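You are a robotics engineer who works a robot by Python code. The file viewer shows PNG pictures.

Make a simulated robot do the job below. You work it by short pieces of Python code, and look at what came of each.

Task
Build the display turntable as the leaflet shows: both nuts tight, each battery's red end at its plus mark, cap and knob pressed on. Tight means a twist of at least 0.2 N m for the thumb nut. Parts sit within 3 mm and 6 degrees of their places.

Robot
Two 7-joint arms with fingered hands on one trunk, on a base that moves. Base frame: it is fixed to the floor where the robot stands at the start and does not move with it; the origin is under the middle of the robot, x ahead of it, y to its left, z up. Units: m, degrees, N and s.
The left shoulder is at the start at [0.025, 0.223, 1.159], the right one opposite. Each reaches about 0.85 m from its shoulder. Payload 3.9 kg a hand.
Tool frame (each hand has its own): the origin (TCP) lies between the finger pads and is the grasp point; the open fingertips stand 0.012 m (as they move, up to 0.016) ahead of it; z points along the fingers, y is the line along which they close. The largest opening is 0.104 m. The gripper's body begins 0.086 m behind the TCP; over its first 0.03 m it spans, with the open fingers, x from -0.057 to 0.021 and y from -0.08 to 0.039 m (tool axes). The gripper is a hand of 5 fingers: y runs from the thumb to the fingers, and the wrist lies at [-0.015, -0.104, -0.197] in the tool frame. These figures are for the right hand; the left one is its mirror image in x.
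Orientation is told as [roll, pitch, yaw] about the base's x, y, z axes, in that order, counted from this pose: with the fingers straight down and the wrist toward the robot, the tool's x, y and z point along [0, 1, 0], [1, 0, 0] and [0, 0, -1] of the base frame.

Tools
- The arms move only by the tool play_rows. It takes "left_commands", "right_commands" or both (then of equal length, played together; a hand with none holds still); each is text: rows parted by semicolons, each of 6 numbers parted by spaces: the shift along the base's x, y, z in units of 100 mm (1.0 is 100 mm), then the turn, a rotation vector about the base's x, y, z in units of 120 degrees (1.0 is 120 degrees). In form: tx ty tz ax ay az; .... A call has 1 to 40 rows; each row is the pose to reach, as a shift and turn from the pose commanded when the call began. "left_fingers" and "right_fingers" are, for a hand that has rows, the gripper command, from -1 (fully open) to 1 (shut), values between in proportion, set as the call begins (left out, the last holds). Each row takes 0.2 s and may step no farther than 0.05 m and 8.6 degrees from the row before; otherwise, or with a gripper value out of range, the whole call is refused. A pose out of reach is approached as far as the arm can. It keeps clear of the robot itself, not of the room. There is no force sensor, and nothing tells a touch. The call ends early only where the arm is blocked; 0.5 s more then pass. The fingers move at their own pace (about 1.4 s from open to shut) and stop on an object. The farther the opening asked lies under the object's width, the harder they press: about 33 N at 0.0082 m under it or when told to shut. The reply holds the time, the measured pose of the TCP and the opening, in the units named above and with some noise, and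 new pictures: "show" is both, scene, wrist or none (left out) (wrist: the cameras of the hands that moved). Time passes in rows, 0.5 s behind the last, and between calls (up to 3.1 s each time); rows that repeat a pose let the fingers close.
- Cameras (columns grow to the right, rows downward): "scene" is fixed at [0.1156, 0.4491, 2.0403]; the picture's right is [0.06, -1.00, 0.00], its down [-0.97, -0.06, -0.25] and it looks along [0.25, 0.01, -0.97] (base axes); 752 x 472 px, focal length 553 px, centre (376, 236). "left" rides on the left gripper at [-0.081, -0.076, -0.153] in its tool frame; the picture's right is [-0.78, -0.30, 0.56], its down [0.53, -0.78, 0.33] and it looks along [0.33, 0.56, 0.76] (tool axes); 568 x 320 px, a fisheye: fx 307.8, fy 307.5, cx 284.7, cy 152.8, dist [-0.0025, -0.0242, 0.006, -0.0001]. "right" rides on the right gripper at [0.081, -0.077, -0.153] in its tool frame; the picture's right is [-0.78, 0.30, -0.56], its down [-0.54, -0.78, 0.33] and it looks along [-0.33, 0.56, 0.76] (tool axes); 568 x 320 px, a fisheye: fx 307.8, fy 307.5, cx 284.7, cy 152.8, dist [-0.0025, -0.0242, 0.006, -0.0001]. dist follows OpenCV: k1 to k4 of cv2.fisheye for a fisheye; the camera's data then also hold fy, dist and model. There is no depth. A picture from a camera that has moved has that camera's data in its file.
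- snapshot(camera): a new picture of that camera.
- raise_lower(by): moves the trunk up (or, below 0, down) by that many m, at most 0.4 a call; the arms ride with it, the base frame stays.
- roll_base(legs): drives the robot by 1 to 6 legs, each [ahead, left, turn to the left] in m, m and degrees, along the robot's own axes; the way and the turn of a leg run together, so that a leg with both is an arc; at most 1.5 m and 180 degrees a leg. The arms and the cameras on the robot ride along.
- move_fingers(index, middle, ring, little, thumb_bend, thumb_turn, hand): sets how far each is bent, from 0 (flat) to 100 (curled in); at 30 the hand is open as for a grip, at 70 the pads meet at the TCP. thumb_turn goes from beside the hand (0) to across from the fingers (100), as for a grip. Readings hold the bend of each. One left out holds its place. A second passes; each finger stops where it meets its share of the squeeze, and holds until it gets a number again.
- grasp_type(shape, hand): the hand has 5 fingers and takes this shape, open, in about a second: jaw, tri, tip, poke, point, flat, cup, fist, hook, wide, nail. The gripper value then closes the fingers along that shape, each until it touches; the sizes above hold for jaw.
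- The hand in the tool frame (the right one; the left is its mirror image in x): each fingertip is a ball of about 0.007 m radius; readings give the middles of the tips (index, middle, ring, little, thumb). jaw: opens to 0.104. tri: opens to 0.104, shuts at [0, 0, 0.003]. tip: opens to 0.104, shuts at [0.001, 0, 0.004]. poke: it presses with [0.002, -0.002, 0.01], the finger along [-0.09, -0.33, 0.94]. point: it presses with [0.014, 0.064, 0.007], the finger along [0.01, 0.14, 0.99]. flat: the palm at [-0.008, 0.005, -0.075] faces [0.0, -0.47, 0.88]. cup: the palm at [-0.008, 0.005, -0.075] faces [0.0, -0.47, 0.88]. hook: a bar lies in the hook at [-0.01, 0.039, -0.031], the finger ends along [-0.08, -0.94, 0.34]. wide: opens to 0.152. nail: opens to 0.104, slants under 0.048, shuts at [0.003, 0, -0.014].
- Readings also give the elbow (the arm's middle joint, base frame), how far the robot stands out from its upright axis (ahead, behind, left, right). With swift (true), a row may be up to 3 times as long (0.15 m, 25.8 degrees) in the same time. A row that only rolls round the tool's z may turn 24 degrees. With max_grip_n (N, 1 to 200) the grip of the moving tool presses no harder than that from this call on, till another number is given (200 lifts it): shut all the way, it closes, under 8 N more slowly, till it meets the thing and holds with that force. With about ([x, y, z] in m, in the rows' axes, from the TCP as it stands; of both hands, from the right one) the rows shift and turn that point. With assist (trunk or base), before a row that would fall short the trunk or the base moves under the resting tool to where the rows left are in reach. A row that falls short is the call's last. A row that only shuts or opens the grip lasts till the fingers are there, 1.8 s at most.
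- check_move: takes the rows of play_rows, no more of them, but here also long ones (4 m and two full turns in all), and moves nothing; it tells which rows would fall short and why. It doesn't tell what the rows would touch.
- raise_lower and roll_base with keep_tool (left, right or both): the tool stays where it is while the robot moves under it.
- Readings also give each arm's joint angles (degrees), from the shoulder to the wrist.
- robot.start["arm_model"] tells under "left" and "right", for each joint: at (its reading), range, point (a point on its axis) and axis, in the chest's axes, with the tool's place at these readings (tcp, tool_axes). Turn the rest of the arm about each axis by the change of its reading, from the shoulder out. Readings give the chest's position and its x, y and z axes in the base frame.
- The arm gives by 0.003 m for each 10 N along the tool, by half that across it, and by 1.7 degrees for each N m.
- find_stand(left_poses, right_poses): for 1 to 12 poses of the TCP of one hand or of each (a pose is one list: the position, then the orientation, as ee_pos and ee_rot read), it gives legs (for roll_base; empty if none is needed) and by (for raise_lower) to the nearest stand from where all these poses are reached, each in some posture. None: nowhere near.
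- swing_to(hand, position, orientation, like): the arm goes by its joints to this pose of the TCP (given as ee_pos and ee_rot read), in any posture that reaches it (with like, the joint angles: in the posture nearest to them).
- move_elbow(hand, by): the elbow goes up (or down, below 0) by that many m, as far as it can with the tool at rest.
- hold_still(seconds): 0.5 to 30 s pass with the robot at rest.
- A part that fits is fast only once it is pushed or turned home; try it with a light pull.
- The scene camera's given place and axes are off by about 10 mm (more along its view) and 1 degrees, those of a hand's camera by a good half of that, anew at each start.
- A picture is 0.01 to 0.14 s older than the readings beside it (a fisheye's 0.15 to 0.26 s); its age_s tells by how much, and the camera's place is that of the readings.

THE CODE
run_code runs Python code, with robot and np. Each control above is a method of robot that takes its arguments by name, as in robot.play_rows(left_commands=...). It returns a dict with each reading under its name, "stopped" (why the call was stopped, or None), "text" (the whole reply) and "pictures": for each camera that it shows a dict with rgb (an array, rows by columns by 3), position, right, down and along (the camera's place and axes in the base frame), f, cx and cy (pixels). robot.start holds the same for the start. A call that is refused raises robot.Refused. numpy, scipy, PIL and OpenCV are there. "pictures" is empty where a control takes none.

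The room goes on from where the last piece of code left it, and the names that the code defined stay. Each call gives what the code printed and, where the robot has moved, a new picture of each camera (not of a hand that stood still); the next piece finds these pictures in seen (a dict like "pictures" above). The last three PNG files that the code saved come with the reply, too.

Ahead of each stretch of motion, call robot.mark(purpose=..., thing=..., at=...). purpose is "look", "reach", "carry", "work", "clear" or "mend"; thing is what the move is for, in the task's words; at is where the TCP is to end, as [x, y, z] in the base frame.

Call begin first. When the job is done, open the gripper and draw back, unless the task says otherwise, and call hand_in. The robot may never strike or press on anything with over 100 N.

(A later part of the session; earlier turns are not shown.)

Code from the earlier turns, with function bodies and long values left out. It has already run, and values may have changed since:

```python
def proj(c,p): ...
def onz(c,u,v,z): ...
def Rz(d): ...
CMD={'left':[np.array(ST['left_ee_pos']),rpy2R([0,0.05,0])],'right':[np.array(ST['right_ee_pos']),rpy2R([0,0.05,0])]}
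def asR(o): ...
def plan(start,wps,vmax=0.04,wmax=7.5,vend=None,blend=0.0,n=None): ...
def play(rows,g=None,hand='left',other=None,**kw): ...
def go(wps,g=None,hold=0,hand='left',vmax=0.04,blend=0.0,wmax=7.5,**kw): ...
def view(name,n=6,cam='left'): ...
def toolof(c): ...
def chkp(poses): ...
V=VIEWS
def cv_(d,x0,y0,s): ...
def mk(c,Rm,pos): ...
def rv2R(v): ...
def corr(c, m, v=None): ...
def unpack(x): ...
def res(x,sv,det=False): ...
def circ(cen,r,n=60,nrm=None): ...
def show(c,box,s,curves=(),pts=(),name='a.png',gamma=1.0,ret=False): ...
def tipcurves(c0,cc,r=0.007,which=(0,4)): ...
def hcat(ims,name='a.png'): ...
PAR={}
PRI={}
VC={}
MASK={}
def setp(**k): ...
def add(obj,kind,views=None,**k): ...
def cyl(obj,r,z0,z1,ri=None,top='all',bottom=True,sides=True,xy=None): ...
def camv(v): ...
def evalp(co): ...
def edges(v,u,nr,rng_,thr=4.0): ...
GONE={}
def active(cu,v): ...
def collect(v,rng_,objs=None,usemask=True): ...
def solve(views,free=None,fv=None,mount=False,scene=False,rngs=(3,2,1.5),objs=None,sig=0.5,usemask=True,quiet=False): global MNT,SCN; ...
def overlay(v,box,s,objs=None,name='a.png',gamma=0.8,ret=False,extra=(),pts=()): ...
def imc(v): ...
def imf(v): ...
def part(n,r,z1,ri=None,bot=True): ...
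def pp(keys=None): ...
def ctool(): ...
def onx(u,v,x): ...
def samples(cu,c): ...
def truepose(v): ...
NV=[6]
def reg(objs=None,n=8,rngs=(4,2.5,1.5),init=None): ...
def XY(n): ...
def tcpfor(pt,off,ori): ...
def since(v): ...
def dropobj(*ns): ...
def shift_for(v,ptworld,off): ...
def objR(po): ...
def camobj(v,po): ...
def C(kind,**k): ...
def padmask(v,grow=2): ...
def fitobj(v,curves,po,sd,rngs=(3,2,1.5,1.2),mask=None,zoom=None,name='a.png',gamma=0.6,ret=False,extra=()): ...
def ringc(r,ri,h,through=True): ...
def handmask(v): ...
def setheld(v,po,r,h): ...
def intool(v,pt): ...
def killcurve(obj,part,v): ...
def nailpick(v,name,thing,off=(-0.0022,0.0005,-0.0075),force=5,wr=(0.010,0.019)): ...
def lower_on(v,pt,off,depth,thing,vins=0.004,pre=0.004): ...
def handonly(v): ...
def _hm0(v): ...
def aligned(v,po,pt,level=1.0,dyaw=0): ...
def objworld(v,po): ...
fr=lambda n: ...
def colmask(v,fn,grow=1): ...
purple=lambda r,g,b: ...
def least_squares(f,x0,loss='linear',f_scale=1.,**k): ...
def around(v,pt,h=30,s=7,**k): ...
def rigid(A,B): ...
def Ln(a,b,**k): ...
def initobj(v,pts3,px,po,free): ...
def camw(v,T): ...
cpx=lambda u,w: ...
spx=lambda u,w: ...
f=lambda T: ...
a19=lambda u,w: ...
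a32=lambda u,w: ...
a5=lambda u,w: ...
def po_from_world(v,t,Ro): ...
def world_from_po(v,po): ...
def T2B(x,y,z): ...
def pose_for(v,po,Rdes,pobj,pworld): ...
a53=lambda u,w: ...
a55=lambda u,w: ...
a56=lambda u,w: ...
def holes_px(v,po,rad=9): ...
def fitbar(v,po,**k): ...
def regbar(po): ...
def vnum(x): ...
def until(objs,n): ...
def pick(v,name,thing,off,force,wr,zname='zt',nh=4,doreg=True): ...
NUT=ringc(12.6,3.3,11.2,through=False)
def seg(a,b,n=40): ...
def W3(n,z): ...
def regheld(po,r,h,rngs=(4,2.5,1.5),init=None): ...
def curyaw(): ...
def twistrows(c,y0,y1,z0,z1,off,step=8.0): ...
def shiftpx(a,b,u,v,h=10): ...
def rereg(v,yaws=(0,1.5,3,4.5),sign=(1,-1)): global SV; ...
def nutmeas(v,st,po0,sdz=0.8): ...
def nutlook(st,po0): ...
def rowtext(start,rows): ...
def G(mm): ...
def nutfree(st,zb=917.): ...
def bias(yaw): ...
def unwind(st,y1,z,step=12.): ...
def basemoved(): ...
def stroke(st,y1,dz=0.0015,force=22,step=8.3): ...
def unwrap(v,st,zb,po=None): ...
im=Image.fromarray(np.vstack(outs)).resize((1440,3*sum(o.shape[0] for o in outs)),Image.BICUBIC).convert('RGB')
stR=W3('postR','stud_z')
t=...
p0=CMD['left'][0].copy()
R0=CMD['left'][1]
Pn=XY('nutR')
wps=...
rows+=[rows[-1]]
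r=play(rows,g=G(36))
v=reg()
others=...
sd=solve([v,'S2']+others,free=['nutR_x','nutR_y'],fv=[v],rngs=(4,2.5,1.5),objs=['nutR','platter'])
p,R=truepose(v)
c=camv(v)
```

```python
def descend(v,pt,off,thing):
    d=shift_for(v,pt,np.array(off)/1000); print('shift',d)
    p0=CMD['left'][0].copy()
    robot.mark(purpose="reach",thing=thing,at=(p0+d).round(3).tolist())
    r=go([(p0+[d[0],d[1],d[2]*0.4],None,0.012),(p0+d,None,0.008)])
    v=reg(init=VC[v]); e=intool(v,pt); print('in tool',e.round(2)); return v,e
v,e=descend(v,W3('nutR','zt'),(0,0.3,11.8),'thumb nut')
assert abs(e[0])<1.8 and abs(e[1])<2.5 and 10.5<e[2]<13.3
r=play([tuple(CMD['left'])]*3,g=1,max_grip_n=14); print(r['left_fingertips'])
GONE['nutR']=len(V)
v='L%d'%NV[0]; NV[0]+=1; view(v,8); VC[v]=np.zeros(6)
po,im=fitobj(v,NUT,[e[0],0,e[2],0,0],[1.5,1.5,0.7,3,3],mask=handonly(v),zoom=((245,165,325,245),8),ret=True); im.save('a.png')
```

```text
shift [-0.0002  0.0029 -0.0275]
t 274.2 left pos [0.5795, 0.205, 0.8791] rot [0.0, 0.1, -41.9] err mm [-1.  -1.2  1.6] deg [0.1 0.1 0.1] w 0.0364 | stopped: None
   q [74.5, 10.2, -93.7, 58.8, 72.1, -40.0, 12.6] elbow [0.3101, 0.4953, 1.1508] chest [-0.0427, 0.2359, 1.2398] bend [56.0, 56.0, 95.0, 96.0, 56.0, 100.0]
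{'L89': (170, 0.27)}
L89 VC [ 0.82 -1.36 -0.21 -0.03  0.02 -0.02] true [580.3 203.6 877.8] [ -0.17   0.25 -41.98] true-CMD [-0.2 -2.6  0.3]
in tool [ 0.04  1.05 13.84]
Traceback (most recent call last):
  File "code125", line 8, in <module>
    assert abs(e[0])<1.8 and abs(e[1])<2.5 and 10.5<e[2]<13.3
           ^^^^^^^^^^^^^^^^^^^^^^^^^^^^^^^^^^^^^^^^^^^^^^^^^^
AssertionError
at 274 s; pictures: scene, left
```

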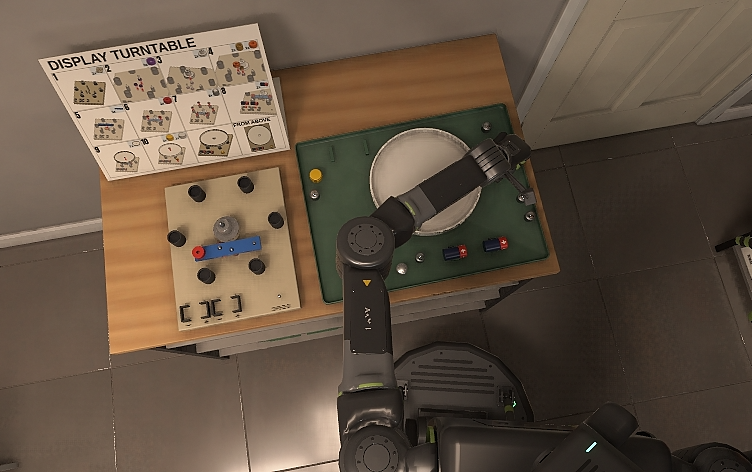

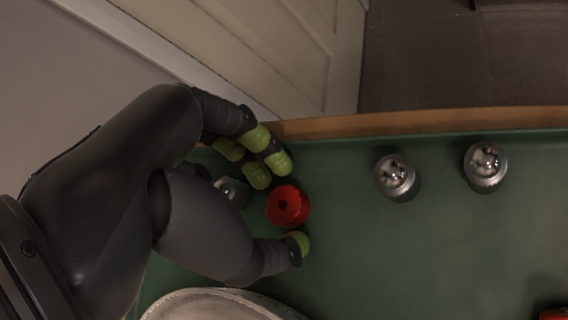

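```python
p0=CMD['left'][0].copy(); R0=CMD['left'][1]
r=play([(p0-[0,0,0.0016],R0)]*4,g=1,max_grip_n=14); print(r['left_fingertips'])
GONE['nutR']=len(V)
v='L%d'%NV[0]; NV[0]+=1; view(v,8); VC[v]=np.zeros(6)
po,im=fitobj(v,NUT,[0,0,12,0,0],[1.5,1.5,0.7,3,3],mask=handonly(v),zoom=((245,165,325,245),8),ret=True); im.save('a.png')
```

```text
t 275.5 left pos [0.5806, 0.2036, 0.8775] rot [0.0, 0.1, -41.9] err mm [ 0.1 -2.6  1.6] deg [0.1 0.1 0.1] w 0.0185 | stopped: None
   q [74.3, 10.0, -93.6, 58.4, 72.1, -39.9, 12.3] elbow [0.307, 0.4991, 1.1468] chest [-0.0428, 0.2359, 1.2398] bend [63.0, 64.0, 95.0, 97.0, 62.0, 100.0]
[[-0.0088, 0.0153, 0.0037], [0.0097, 0.0151, 0.0042], [0.0245, -0.0069, -0.0572], [0.0369, -0.0074, -0.0621], [0.0003, -0.0188, 0.0023]]
fit [ 0.46 -0.22 12.91 -1.89  1.16] sd [0.22 0.25 0.37 0.75 0.59] n 139 med 0.26
at 276 s; pictures: scene, left, a.png
```

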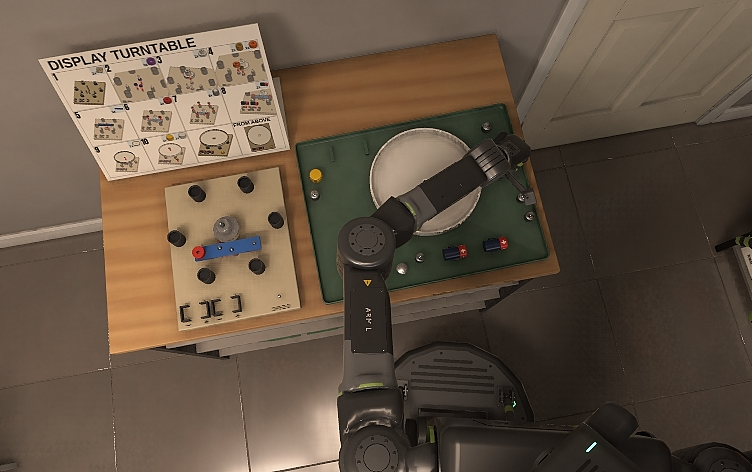

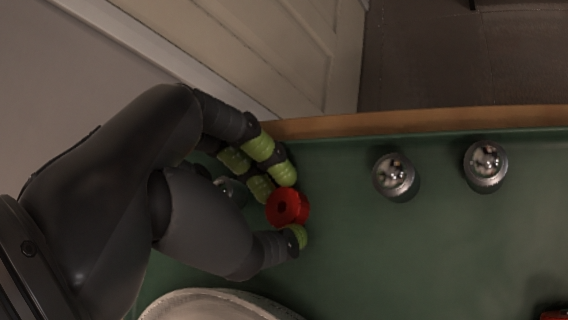

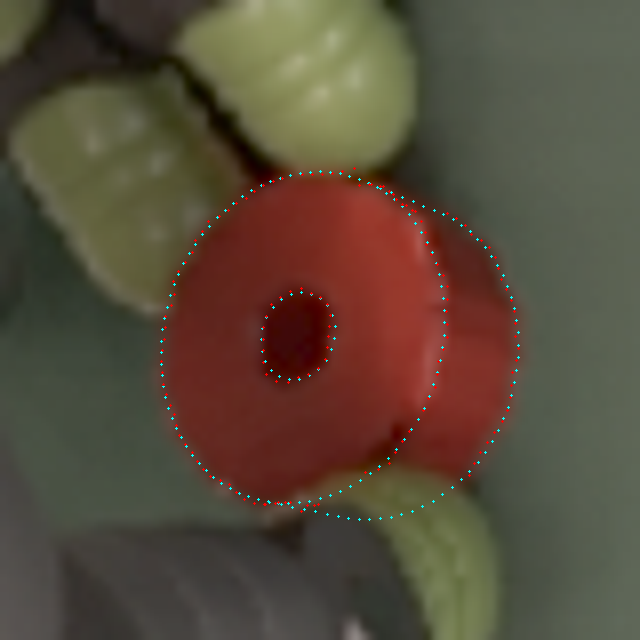

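```python
setheld(v,po,12.6,11.2); MASK[v]=handmask(v)|handonly(v); VC[v]=VC['L89'].copy(); solve([v],free=[],rngs=(3,2,1.5))
print(truepose(v)[0]*1000, intool(v,W3('nutR','zt')))
for k in ['L66','L89',v]:
    q=fitobj(k,NUT,[0,0,12.5,0,0],[2,2,2,0.3,0.3],mask=handonly(k))
```

```text
{'L90': (54, 0.13)}
[580.7666 203.4211 875.077 ] [-0.1845  0.5034 11.1644]
fit [-0.59 -0.6  11.    0.01  0.02] sd [0.25 0.25 0.45 0.29 0.27] n 109 med 0.29
fit [-0.38  0.55 13.02 -0.1   0.34] sd [0.2  0.2  0.38 0.27 0.27] n 157 med 0.3
fit [ 0.36 -0.44 12.9  -0.2   0.14] sd [0.22 0.23 0.4  0.28 0.27] n 134 med 0.28
at 276 s; pictures: none, as the robot has not moved
```

```python
p0=CMD['left'][0].copy()
r=play([(p0,R0),(p0-[0,0,0.001],R0),(p0-[0,0,0.002],R0)],g=G(26))
r=play([tuple(CMD['left'])]*2,g=1,max_grip_n=14); print(r['left_fingertips'])
v='L%d'%NV[0]; NV[0]+=1; view(v,8); VC[v]=np.zeros(6)
po,im=fitobj(v,NUT,[0,0,11.5,0,0],[1.5,1.5,1.5,1,1],mask=handonly(v),zoom=((245,165,325,245),8),ret=True); im.save('a.png')
```

```text
t 277.0 left pos [0.5803, 0.2051, 0.8767] rot [0.1, 0.2, -41.8] err mm [-0.2 -1.1  2.8] deg [0.2 0.1 0.2] w 0.025 | stopped: None
   q [74.2, 10.0, -93.6, 58.3, 72.1, -39.8, 12.3] elbow [0.3113, 0.5004, 1.1497] chest [-0.0432, 0.236, 1.2398] bend [60.0, 60.0, 95.0, 96.0, 61.0, 100.0]
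t 278.2 left pos [0.5801, 0.2047, 0.8764] rot [0.0, 0.1, -42.0] err mm [-0.4 -1.5  2.5] deg [0.1 0.1 0. ] w 0.0176 | stopped: None
   q [74.1, 9.9, -93.6, 58.3, 72.0, -39.7, 12.3] elbow [0.3113, 0.5004, 1.1497] chest [-0.0433, 0.2358, 1.2407] bend [63.0, 63.0, 98.0, 99.0, 63.0, 100.0]
[[-0.0089, 0.0153, 0.0045], [0.0101, 0.0155, 0.0041], [0.0254, -0.0062, -0.06], [0.0358, -0.0078, -0.0656], [-0.0004, -0.0164, 0.0034]]
fit [ 1.38  2.53 12.23  0.68  0.81] sd [0.26 0.29 0.46 0.63 0.51] n 117 med 0.25
at 278 s; pictures: scene, a.png
```

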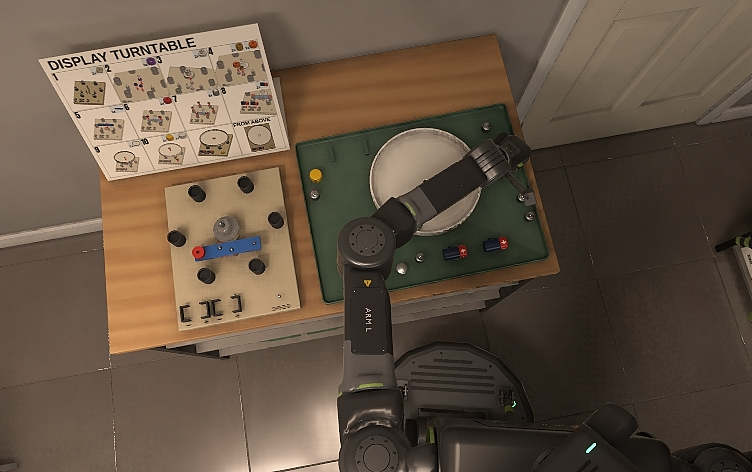

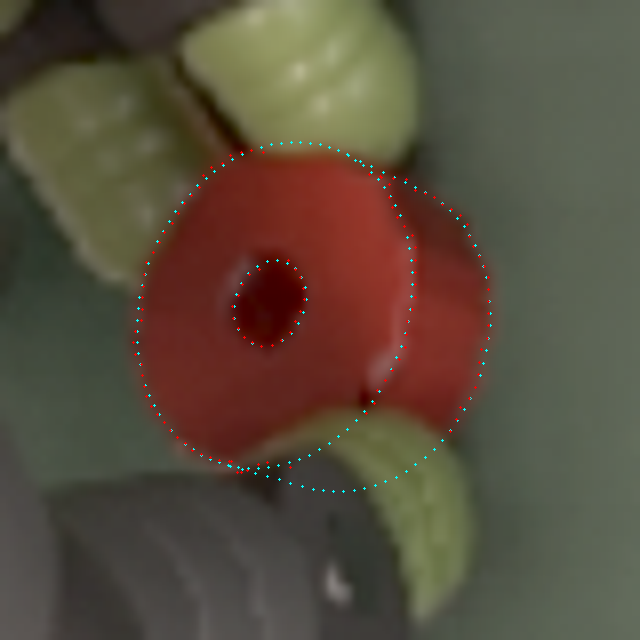

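```python
p0=CMD['left'][0].copy(); poN=np.array([1.0,2.0,11.5,0,0])
y1=175; pe=np.array([stR[0],stR[1],0.938])-asR(y1)@np.array([poN[0],poN[1],0])/1000-bias(y1)
wps=[(p0+[0,0,0.03],None,0.02),([0.50,0.42,0.96],10),([0.41,0.64,0.965],90),(pe+[0,-0.01,0.025],165),(pe,y1,0.01)]
rows=plan(CMD['left'],wps,wmax=8.2); rows+=[rows[-1]]
t=robot.check_move(left_commands=rowtext(CMD['left'],rows))['text'].split('\n')[0]; print(len(rows),t); assert t.startswith('every')
robot.mark(purpose="carry",thing="thumb nut",at=[round(stR[0],3),round(stR[1],3),0.93])
r=play(rows); print(r['left_fingertips'])
v,po=nutlook(stR,poN)
```

```text
32 left hand would fall short: row 29, 30, 31, 32 (row 29: joint 3, 7 at its end (1 is at the shoulder); short by 0.009 m and 4.0 degrees; another posture of the arm reaches the last pose; with assist the robot looks for a place from which the rows are in reach)
Traceback (most recent call last):
  File "code129", line 5, in <module>
    t=robot.check_move(left_commands=rowtext(CMD['left'],rows))['text'].split('\n')[0]; print(len(rows),t); assert t.startswith('every')
                                                                                                                   ~~~~~~~~~~~~^^^^^^^^^
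AssertionError
at 278 s; pictures: scene
```

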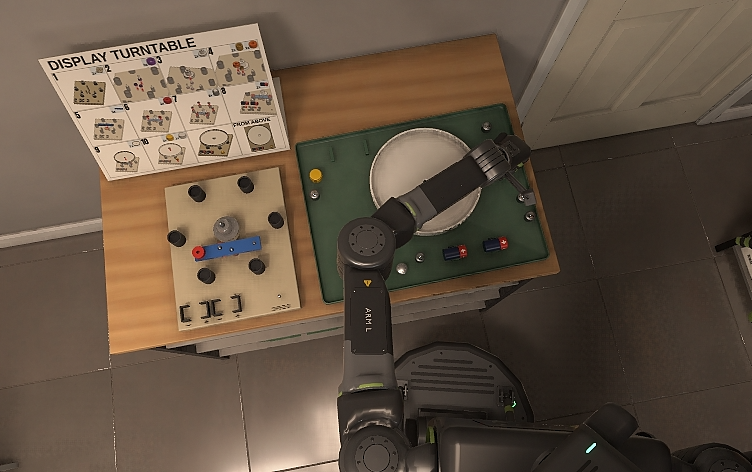

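```python
def mkrows(y1):
    pe=np.array([stR[0],stR[1],0.938])-asR(y1)@np.array([poN[0],poN[1],0])/1000-bias(y1)
    wps=[(p0+[0,0,0.03],None,0.02),([0.50,0.42,0.96],0),([0.41,0.66,0.965],y1*0.45),(pe+[0,-0.005,0.022],y1-12),(pe,y1,0.01)]
    rows=plan(CMD['left'],wps,wmax=8.2); return rows+[rows[-1]]
for y1 in (165,155,145,135):
    rows=mkrows(y1)
    allr=rows[2::3]+[(np.array([*stR[:2],0.927]),asR(y)) for y in range(y1,-161,-20)]
    print(y1,len(rows),len(rows[2::3]),robot.check_move(left_commands=rowtext(CMD['left'],allr))['text'].split('\n')[0][:230])
```

```text
165 31 10 every row is in reach
155 30 10 every row is in reach
145 29 9 every row is in reach
135 28 9 every row is in reach
at 278 s; pictures: scene
```

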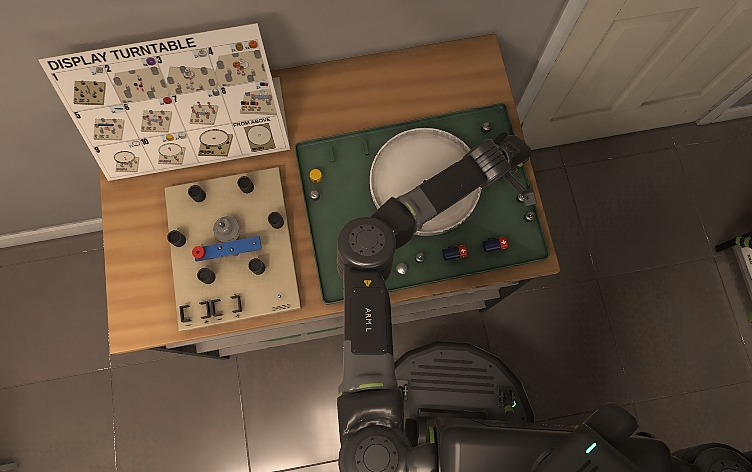

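```python
rows=mkrows(160)
t=robot.check_move(left_commands=rowtext(CMD['left'],rows))['text'].split('\n')[0]; print(len(rows),t); assert t.startswith('every')
robot.mark(purpose="carry",thing="thumb nut",at=[round(stR[0],3),round(stR[1],3),0.93])
r=play(rows); print(r['left_fingertips'])
v,po=nutlook(stR,poN)
```

```text
31 every row is in reach
t 285.1 left pos [0.3741, 0.7432, 0.9397] rot [-0.1, -0.1, 160.0] err mm [ 0.3 -1.   1.7] deg [ 0.1  0.1 -0. ] w 0.0169 | stopped: None
   q [77.6, 59.8, -89.5, 71.8, 81.9, -114.8, 171.6] elbow [0.173, 0.7352, 1.2036] chest [-0.0435, 0.2383, 1.2393] bend [64.0, 63.0, 100.0, 100.0, 63.0, 100.0]
[[-0.0089, 0.0145, 0.0046], [0.0079, 0.0163, 0.0041], [0.025, -0.0034, -0.0661], [0.037, -0.0059, -0.0708], [0.0024, -0.017, 0.0028]]
L92 score 418 0.23 VC [ 1.24  1.54  1.55  0.1  -0.03 -0.06] true [374.7 743.9 939.3] [ -0.21  -0.   159.96] true-CMD [ 0.8 -0.2  1.3]
stud top in tool [ 0.47  1.03 20.57]
fit [ 1.09  1.18 11.37  1.71 -0.14] sd [0.23 0.25 0.38 0.76 0.59] n 123 med 0.3
nut (array([373.2006, 743.3618, 927.9144]), array([-1.7205,  0.2633]))
on axis: bottom z 928.71, side miss 0.35
at 285 s; pictures: scene, left, a.png
```

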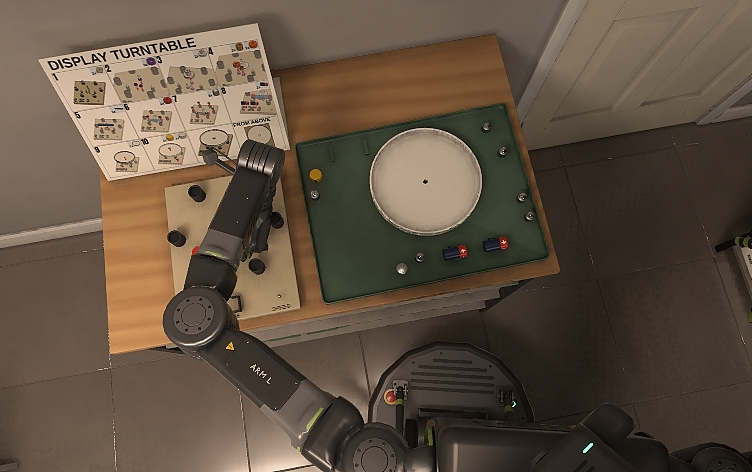

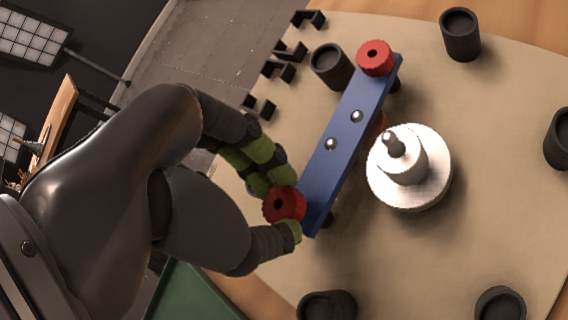

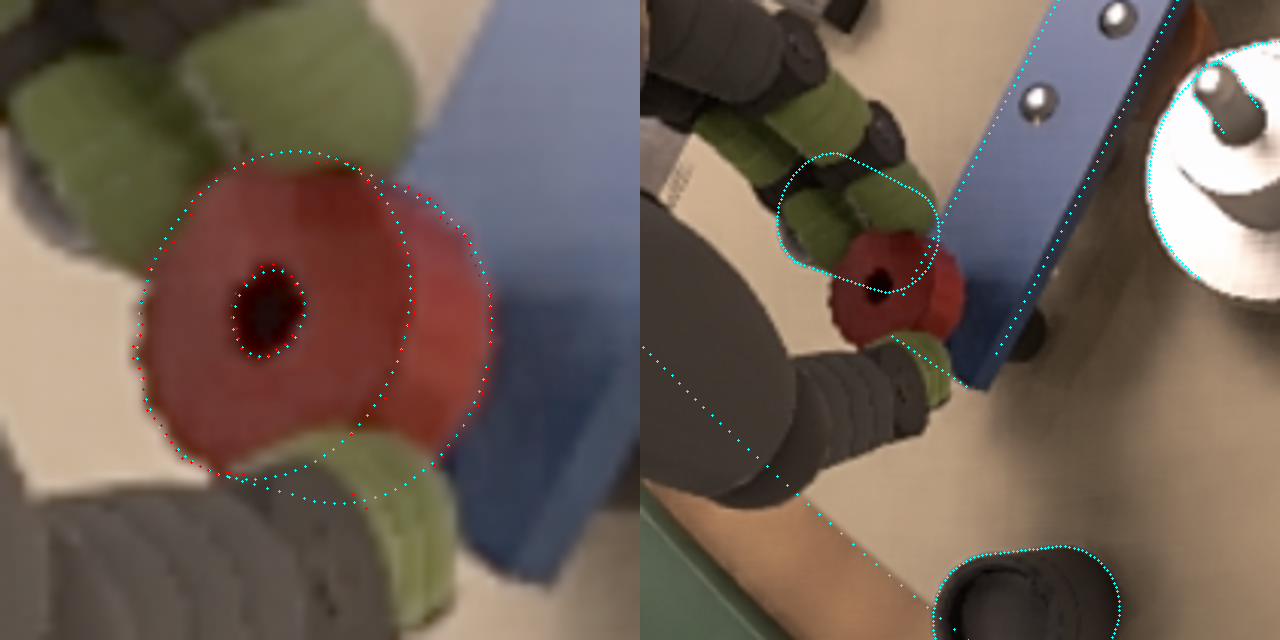

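```python
poN=np.array([1.15,1.2,11.6,0,0])
d=shift_for(v,stR,poN[:3]/1000); print(d)
p0=CMD['left'][0].copy()
r=go([(p0+[d[0]*0.8,d[1]*0.8,d[2]*0.6],None,0.004),(p0+d*[0.8,0.8,1]-[0,0,0.0028],None,0.003)],hold=1); print(r['left_fingertips'])
v,po=nutlook(stR,poN)
```

```text
[ 0.0004  0.0006 -0.009 ]
t 286.6 left pos [0.3731, 0.7432, 0.9295] rot [-0.2, -0.1, 160.0] err mm [-1.1 -1.5  3.3] deg [ 0.2  0.  -0. ] w 0.0173 | stopped: None
   q [76.4, 59.3, -89.6, 70.7, 81.4, -113.5, 171.2] elbow [0.1752, 0.7331, 1.1986] chest [-0.0437, 0.2376, 1.2391] bend [64.0, 64.0, 100.0, 100.0, 63.0, 100.0]
[[-0.0089, 0.0145, 0.0046], [0.0075, 0.016, 0.0031], [0.025, -0.0034, -0.0661], [0.037, -0.0059, -0.0708], [0.0014, -0.0179, 0.0037]]
L93 score 388 0.25 VC [ 0.41  1.07 -0.56  0.11 -0.1  -0.02] true [374.9 744.3 928.5] [ -0.3    0.01 159.98] true-CMD [ 0.8 -0.3  2.2]
stud top in tool [0.89 1.16 9.74]
fit [ 0.86  1.06 10.89  1.82  0.25] sd [0.22 0.25 0.37 0.73 0.59] n 131 med 0.25
nut (array([373.6643, 743.9284, 917.5726]), array([-1.73  ,  0.5783]))
on axis: bottom z 917.44, side miss 0.04
at 287 s; pictures: scene, left, a.png
```

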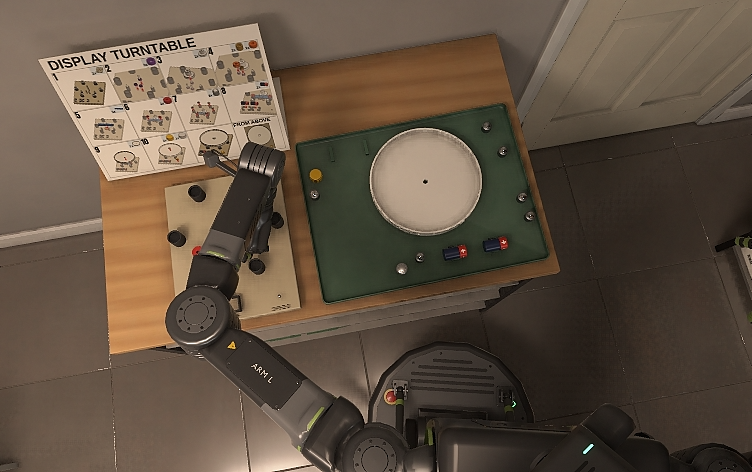

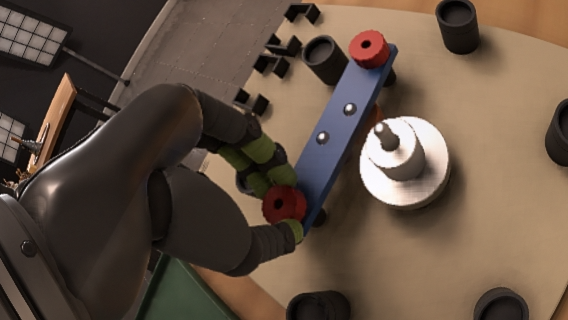

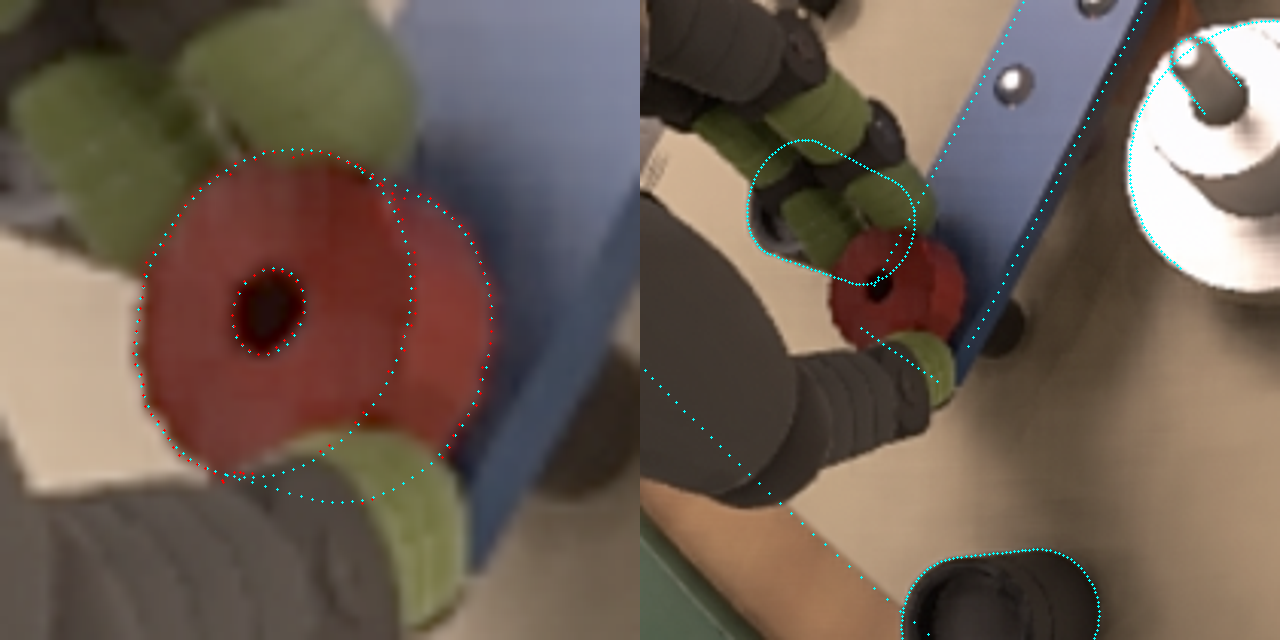

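```python
def bias(yaw): return np.array([0.1,-0.1,0])/1000+Rz(yaw)@np.array([-0.8,-0.3,0])/1000
z=CMD['left'][0][2]
rows=twistrows(stR,160,-150,z,z+0.0005,(1.0,1.1),step=8.3); rows+=[rows[-1]]
t=robot.check_move(left_commands=rowtext(CMD['left'],rows))['text'].split('\n')[0]; print(len(rows),t); assert t.startswith('every')
robot.mark(purpose="work",thing="thumb nut",at=[round(stR[0],3),round(stR[1],3),0.925])
r=play(rows); print(r['left_fingertips']); basemoved()
v,po=nutlook(stR,poN)
```

```text
40 every row is in reach
t 294.7 left pos [0.3726, 0.7441, 0.9282] rot [0.2, -0.4, -149.8] err mm [-0.8 -0.7  1.5] deg [-0.4  0.2  0.2] w 0.0167 | stopped: None
   q [83.5, 57.4, -104.0, 51.0, 114.1, -106.9, -157.5] elbow [0.1874, 0.727, 1.2143] chest [-0.0435, 0.2377, 1.2395] bend [65.0, 64.0, 100.0, 100.0, 63.0, 100.0]
[[-0.0083, 0.0143, 0.0041], [0.0093, 0.0148, 0.0039], [0.025, -0.0034, -0.0661], [0.037, -0.0059, -0.0708], [0.001, -0.018, 0.0031]]
base shift px 0.11 1
L94 score 351 0.25 VC [ 0.47  0.97  0.44  0.19 -0.05  2.57] true [373.7 744.8 927.2] [   0.1     0.07 -147.3 ] true-CMD [ 0.3 -0.   0.4]
stud top in tool [0.63 0.57 8.45]
fit [ 0.96  1.15 10.97  0.13  0.48] sd [0.22 0.26 0.38 0.67 0.55] n 128 med 0.26
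nut (array([373.2573, 743.3364, 916.2032]), array([-0.4852,  0.3814]))
on axis: bottom z 917.08, side miss 0.19
at 295 s; pictures: scene, left, a.png
```

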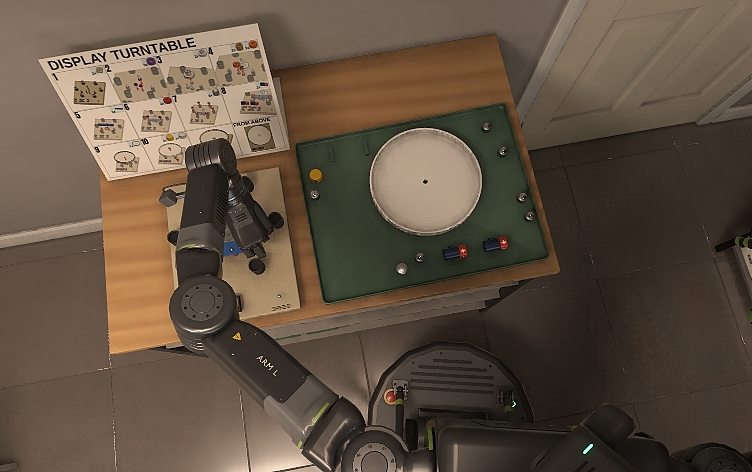

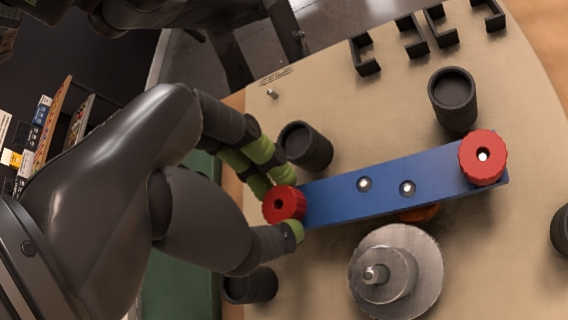

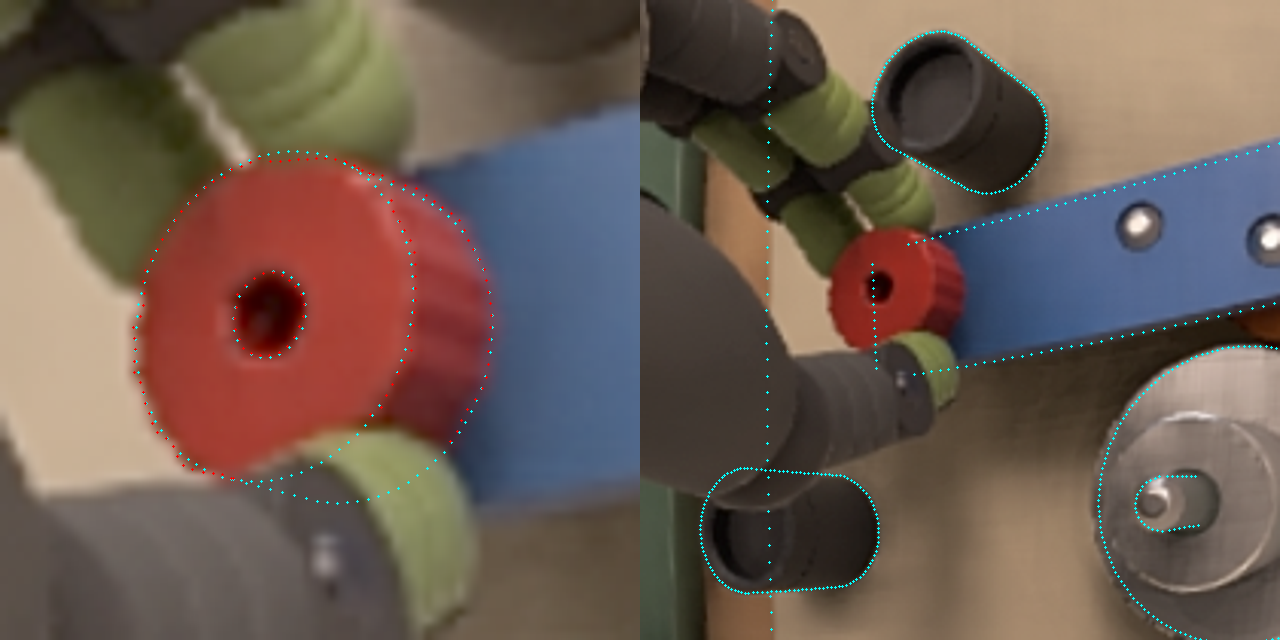

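```python
r=unwind(stR,160,0.9280,step=14.)
v,po=nutfree(stR,916.5); s_=intool(v,stR); assert np.hypot(s_[0],s_[1])<2.2 and abs(po[3])<3 and abs(po[4])<3
r=stroke(stR,-150,dz=0.001,force=20)
v,po=nutlook(stR,[0,0,11.5,0,0])
```

```text
t 301.6 left pos [0.3717, 0.7439, 0.927] rot [-0.2, -0.1, 160.1] err mm [-1.1 -0.  -1. ] deg [0.2 0.  0.1] w 0.0415 | stopped: None
   q [76.8, 59.4, -90.5, 71.0, 82.0, -113.1, 171.7] elbow [0.1751, 0.7333, 1.1993] chest [-0.0432, 0.2381, 1.2421] bend [55.0, 55.0, 95.0, 96.0, 52.0, 100.0]
L95 score 408 0.25 VC [-1.09 -0.19 -0.14  0.17  0.03 -2.79] true [373.5 743.3 927.1] [ -0.27  -0.11 157.31] true-CMD [ 0.7 -0.6 -0.9]
stud top in tool [-0.5   0.18  8.41]
fit [-1.84 -0.8   8.16  0.56 -0.7 ] sd [0.22 0.21 0.35 0.58 0.6 ] n 149 med 0.28
nut (array([374.9771, 744.7783, 918.9743]), array([-0.7848, -0.7181]))
on axis: bottom z 916.67, side miss 0.25
t 303.3 left pos [0.3714, 0.7442, 0.9268] rot [-0.2, -0.2, 159.9] err mm [-1.4  0.3 -1.2] deg [ 0.3  0.1 -0.1] w 0.0201 | stopped: None
   q [76.8, 59.5, -90.5, 71.2, 81.8, -113.0, 171.4] elbow [0.1725, 0.7343, 1.2002] chest [-0.0435, 0.2382, 1.2421] bend [64.0, 65.0, 98.0, 99.0, 60.0, 100.0]
t 311.9 left pos [0.3719, 0.7436, 0.9271] rot [0.0, -0.3, -150.2] err mm [-1.2  0.1  0.1] deg [-0.1  0.3 -0.2] w 0.0159 | stopped: None
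   q [83.2, 57.3, -103.4, 51.3, 113.6, -107.1, -157.2] elbow [0.185, 0.7282, 1.2119] chest [-0.0429, 0.2392, 1.2428] bend [64.0, 65.0, 100.0, 100.0, 61.0, 100.0]
[[-0.009, 0.0139, 0.0042], [0.0085, 0.0145, 0.0039], [0.0237, -0.004, -0.0657], [0.0369, -0.0046, -0.0711], [0.0, -0.0176, 0.0024]]
L96 score 330 0.26 VC [ 1.6   0.26  0.37  0.21 -0.08 -0.06] true [373.8 744.1 926.8] [  -0.06    0.   -150.13] true-CMD [ 0.7  0.6 -0.2]
stud top in tool [0.03 0.27 8.09]
fit [ 0.08  0.65 11.2   0.42  0.1 ] sd [0.23 0.26 0.39 0.71 0.57] n 121 med 0.32
nut (array([373.2623, 743.7011, 915.6185]), array([-0.3791, -0.1774]))
on axis: bottom z 916.03, side miss 0.24
at 312 s; pictures: scene, a.png
```

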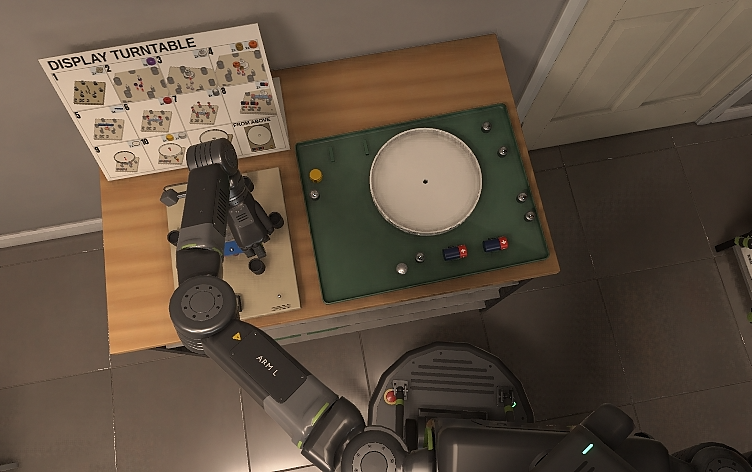

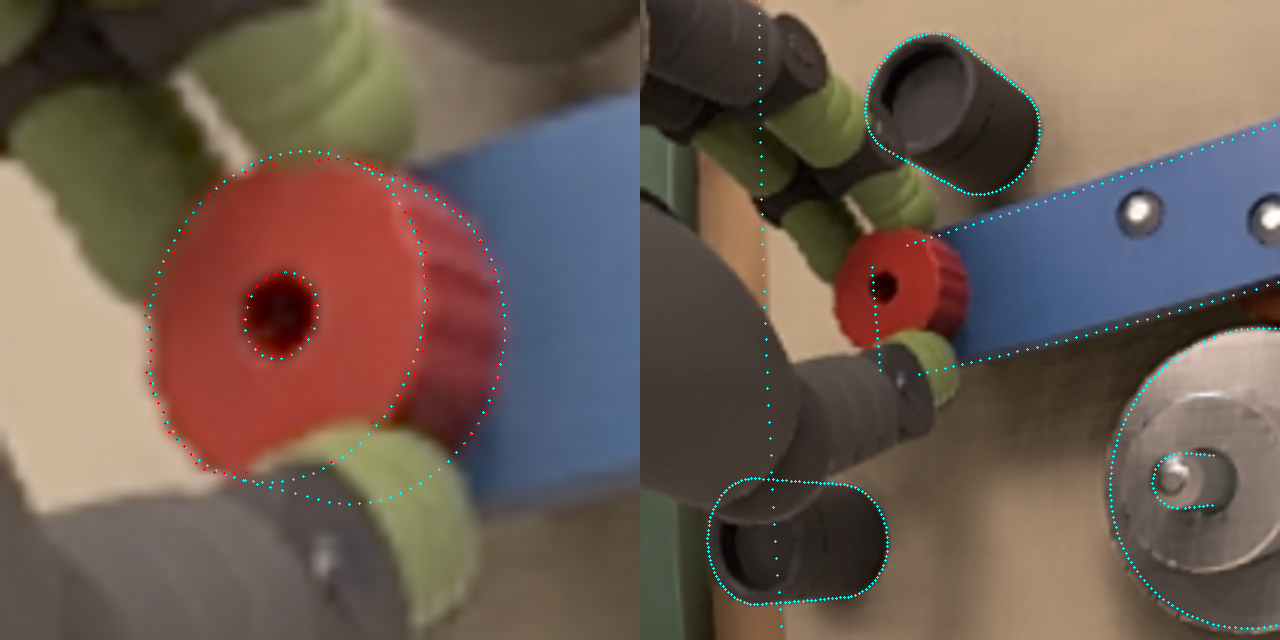

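```python
for z,zb in ((0.9272,915.8),(0.9264,915.0)):
    r=unwind(stR,160,z,step=14.)
    v,po=nutfree(stR,zb); s_=intool(v,stR); assert np.hypot(s_[0],s_[1])<2.2
    r=stroke(stR,-150,dz=0.001,force=20)
    v,po=nutlook(stR,[0,0,11.5,0,0])
    if abs(r['left_fingertips'][4][0])>0.0028: print('resists'); break
```

```text
t 318.5 left pos [0.3734, 0.7431, 0.9286] rot [-0.3, -0.1, 160.3] err mm [ 0.6 -0.8  1.4] deg [ 0.3 -0.   0.3] w 0.0416 | stopped: None
   q [76.2, 59.5, -89.2, 71.2, 81.4, -113.7, 171.8] elbow [0.1733, 0.7329, 1.1951] chest [-0.0414, 0.2382, 1.2404] bend [54.0, 54.0, 95.0, 96.0, 53.0, 100.0]
L97 score 432 0.24 VC [ 0.56  0.3   0.53  0.09  0.02 -2.45] true [374.4 743.9 928. ] [ -0.35  -0.05 157.82] true-CMD [ 1.6 -0.1  0.8]
stud top in tool [0.35 0.82 9.33]
fit [-0.91 -0.02 10.04 -0.03 -0.32] sd [0.21 0.21 0.34 0.64 0.65] n 139 med 0.27
nut (array([374.8196, 744.7871, 918.0164]), array([-0.1817, -0.651 ]))
on axis: bottom z 915.90, side miss 0.30
t 320.2 left pos [0.3729, 0.7426, 0.9282] rot [-0.3, -0.1, 160.0] err mm [ 0.1 -1.3  1. ] deg [ 0.3 -0.  -0. ] w 0.0202 | stopped: None
   q [76.2, 59.5, -89.2, 71.3, 81.3, -113.5, 171.6] elbow [0.1733, 0.7329, 1.1951] chest [-0.0416, 0.2382, 1.2404] bend [64.0, 65.0, 98.0, 99.0, 61.0, 100.0]
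t 328.7 left pos [0.3729, 0.7431, 0.9283] rot [0.3, -0.3, -150.2] err mm [-0.2 -0.4  2.1] deg [-0.4  0.1 -0.2] w 0.0185 | stopped: None
   q [83.7, 57.5, -104.4, 51.5, 114.4, -106.6, -157.5] elbow [0.1854, 0.7259, 1.216] chest [-0.0431, 0.239, 1.242] bend [65.0, 65.0, 100.0, 100.0, 62.0, 100.0]
[[-0.0077, 0.0147, 0.004], [0.0087, 0.0147, 0.0031], [0.0253, -0.0042, -0.0659], [0.0369, -0.0062, -0.0708], [0.0008, -0.018, 0.0017]]
L98 score 331 0.25 VC [ 1.01  0.36  0.21  0.2  -0.07 -0.04] true [373.7 744.2 926.7] [   0.23    0.03 -150.05] true-CMD [0.6 0.7 0.5]
stud top in tool [0.1  0.25 7.97]
fit [-0.08  0.34 11.55  0.52 -0.68] sd [0.21 0.24 0.36 0.69 0.58] n 117 med 0.25
nut (array([373.4024, 744.0143, 915.1442]), array([-0.2556, -0.6661]))
on axis: bottom z 915.08, side miss 0.18
t 335.8 left pos [0.3737, 0.7431, 0.9257] rot [-0.3, -0.2, 160.1] err mm [ 0.9 -0.8 -0.7] deg [0.4 0.1 0.1] w 0.0415 | stopped: None
   q [75.0, 59.1, -88.2, 70.7, 80.8, -113.5, 171.4] elbow [0.1738, 0.7342, 1.1969] chest [-0.0436, 0.2383, 1.2428] bend [55.0, 55.0, 95.0, 96.0, 53.0, 100.0]
L99 score 384 0.26 VC [ 1.67 -0.07  0.51  0.11 -0.1   0.11] true [374.5 743.4 925.6] [ -0.35   0.01 160.17] true-CMD [ 1.7 -0.6 -0.8]
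stud top in tool [-0.17  1.06  6.86]
fit [-1.14  0.68  8.98 -0.73 -1.54] sd [0.22 0.22 0.35 0.62 0.61] n 145 med 0.28
nut (array([374.2622, 744.7207, 916.6097]), array([ 0.0483, -2.0172]))
on axis: bottom z 915.25, side miss 0.42
t 337.9 left pos [0.3743, 0.7433, 0.9269] rot [-0.3, -0.2, 160.0] err mm [ 1.5 -0.6  0.5] deg [ 0.4  0.1 -0. ] w 0.0175 | stopped: None
   q [75.1, 59.2, -88.3, 70.7, 80.7, -113.5, 171.3] elbow [0.1736, 0.7329, 1.1964] chest [-0.0435, 0.2385, 1.2428] bend [64.0, 65.0, 100.0, 100.0, 62.0, 100.0]
t 346.2 left pos [0.3735, 0.743, 0.9272] rot [-0.2, 0.0, -150.1] err mm [ 0.4 -0.5  1.8] deg [ 0.2  0.1 -0.1] w 0.017 | stopped: None
   q [83.1, 57.4, -103.4, 51.6, 113.3, -106.7, -157.0] elbow [0.1845, 0.725, 1.2146] chest [-0.043, 0.2381, 1.2424] bend [64.0, 65.0, 100.0, 100.0, 62.0, 100.0]
[[-0.0094, 0.0147, 0.0039], [0.0072, 0.0134, 0.0028], [0.0245, -0.0043, -0.0655], [0.0372, -0.0053, -0.0702], [-0.0005, -0.0181, 0.0024]]
L100 score 308 0.26 VC [-0.54  0.    0.31 -0.03 -0.    0.54] true [374.1 744.  925.2] [  -0.15    0.12 -149.73] true-CMD [ 1.1  0.6 -0.2]
stud top in tool [-0.19  0.57  6.45]
fit [ 0.03  0.87 11.18  0.11  0.35] sd [0.22 0.25 0.38 0.72 0.56] n 125 med 0.32
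nut (array([373.4188, 743.6022, 913.9929]), array([-0.3  ,  0.052]))
on axis: bottom z 914.48, side miss 0.06
at 346 s; pictures: scene, a.png
```

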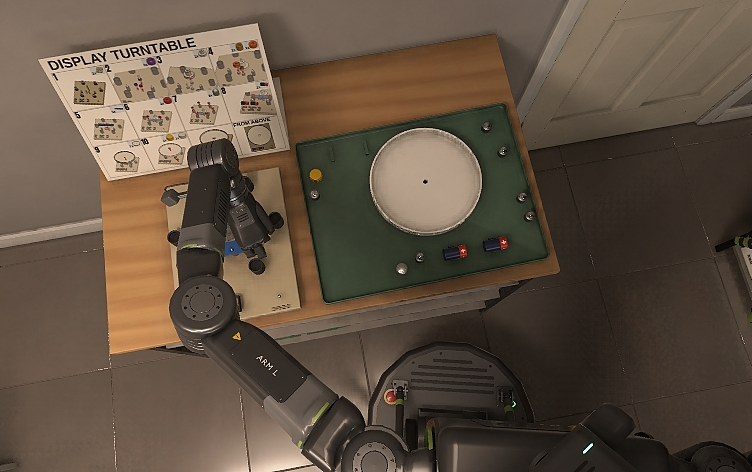

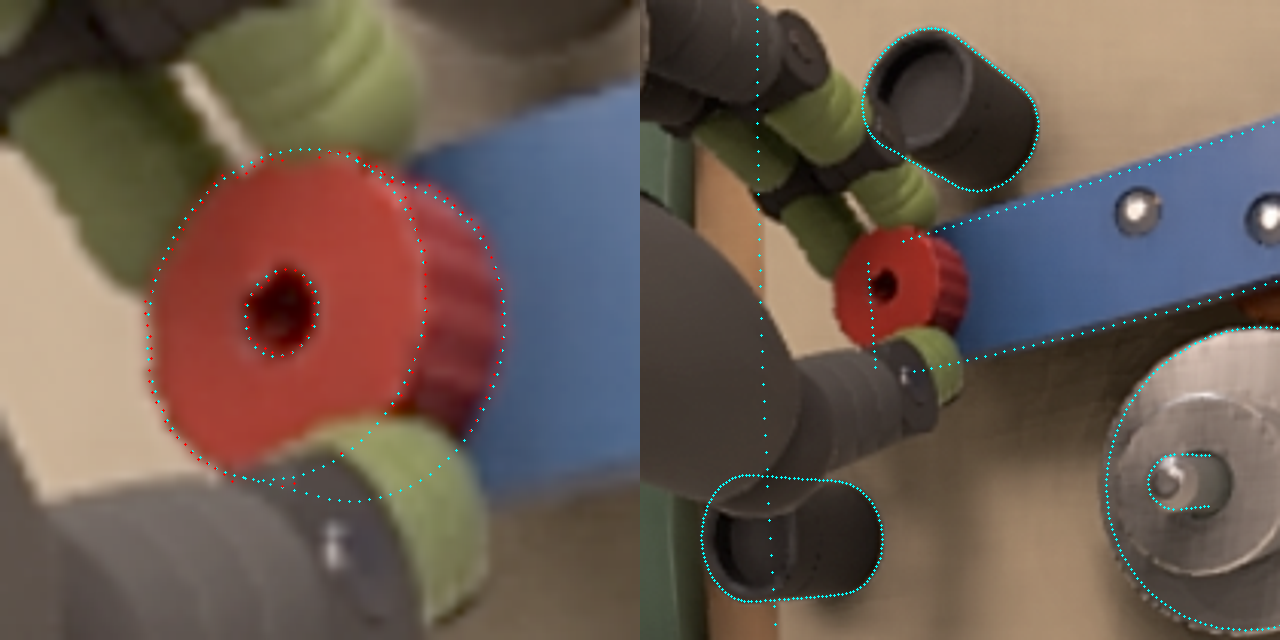

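```python
r=unwind(stR,160,0.9255,step=14.)
v,po=nutfree(stR,914.3); s_=intool(v,stR); assert np.hypot(s_[0],s_[1])<2.2
r=stroke(stR,-60,dz=0.0008,force=18)
v,po=nutlook(stR,[0,0,11.5,0,0])
```

```text
t 353.0 left pos [0.3726, 0.7437, 0.9272] rot [-0.2, -0.3, 160.1] err mm [-0.2 -0.2  1.7] deg [0.3 0.2 0.1] w 0.0401 | stopped: None
   q [76.2, 59.0, -90.0, 70.6, 81.6, -113.0, 171.5] elbow [0.175, 0.7327, 1.1991] chest [-0.043, 0.2378, 1.243] bend [55.0, 55.0, 95.0, 96.0, 54.0, 100.0]
L101 score 408 0.25 VC [ 0.05  0.44  0.21  0.12 -0.17 -2.41] true [375.3 743.2 926.8] [ -0.41   0.02 157.63] true-CMD [ 2.5 -0.7  1.3]
stud top in tool [0.08 1.92 8.1 ]
fit [-0.55  1.89 11.53 -2.13 -1.16] sd [0.22 0.21 0.35 0.6  0.62] n 149 med 0.24
nut (array([373.843 , 744.5146, 915.2941]), array([ 1.3542, -2.2512]))
on axis: bottom z 914.61, side miss 0.44
t 354.9 left pos [0.373, 0.7437, 0.9267] rot [-0.1, -0.3, 160.0] err mm [ 0.2 -0.2  1.2] deg [ 0.2  0.2 -0. ] w 0.0177 | stopped: None
   q [76.1, 59.1, -90.0, 70.7, 81.6, -112.9, 171.5] elbow [0.1779, 0.7349, 1.198] chest [-0.0432, 0.2378, 1.243] bend [63.0, 65.0, 100.0, 100.0, 62.0, 100.0]
t 361.3 left pos [0.373, 0.7436, 0.925] rot [-0.2, -0.4, -60.0] err mm [-1.  -0.1  0.3] deg [-0.4 -0.  -0. ] w 0.0144 | stopped: None
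   q [77.1, 82.3, -97.5, 74.9, 133.9, -60.9, -85.3] elbow [0.0572, 0.782, 1.2296] chest [-0.0441, 0.2392, 1.2424] bend [65.0, 66.0, 100.0, 100.0, 63.0, 100.0]
[[-0.0089, 0.014, 0.0039], [0.0103, 0.013, 0.0042], [0.0254, -0.0036, -0.0651], [0.0373, -0.0051, -0.0714], [-0.0026, -0.0158, 0.0026]]
L102 score 289 0.14 VC [ 0.72  0.19 -0.51  0.1   0.15 -0.03] true [374.1 744.7 925. ] [ -0.3   -0.12 -60.1 ] true-CMD [0.  1.1 0.3]
stud top in tool [-0.8   0.46  6.25]
fit [-1.    1.04 11.95  0.37 -3.22] sd [0.23 0.28 0.41 0.77 0.56] n 117 med 0.27
nut (array([373.6597, 743.2964, 913.0235]), array([3.1766, 1.5329]))
on axis: bottom z 913.39, side miss 0.58
at 361 s; pictures: scene, left, a.png
```

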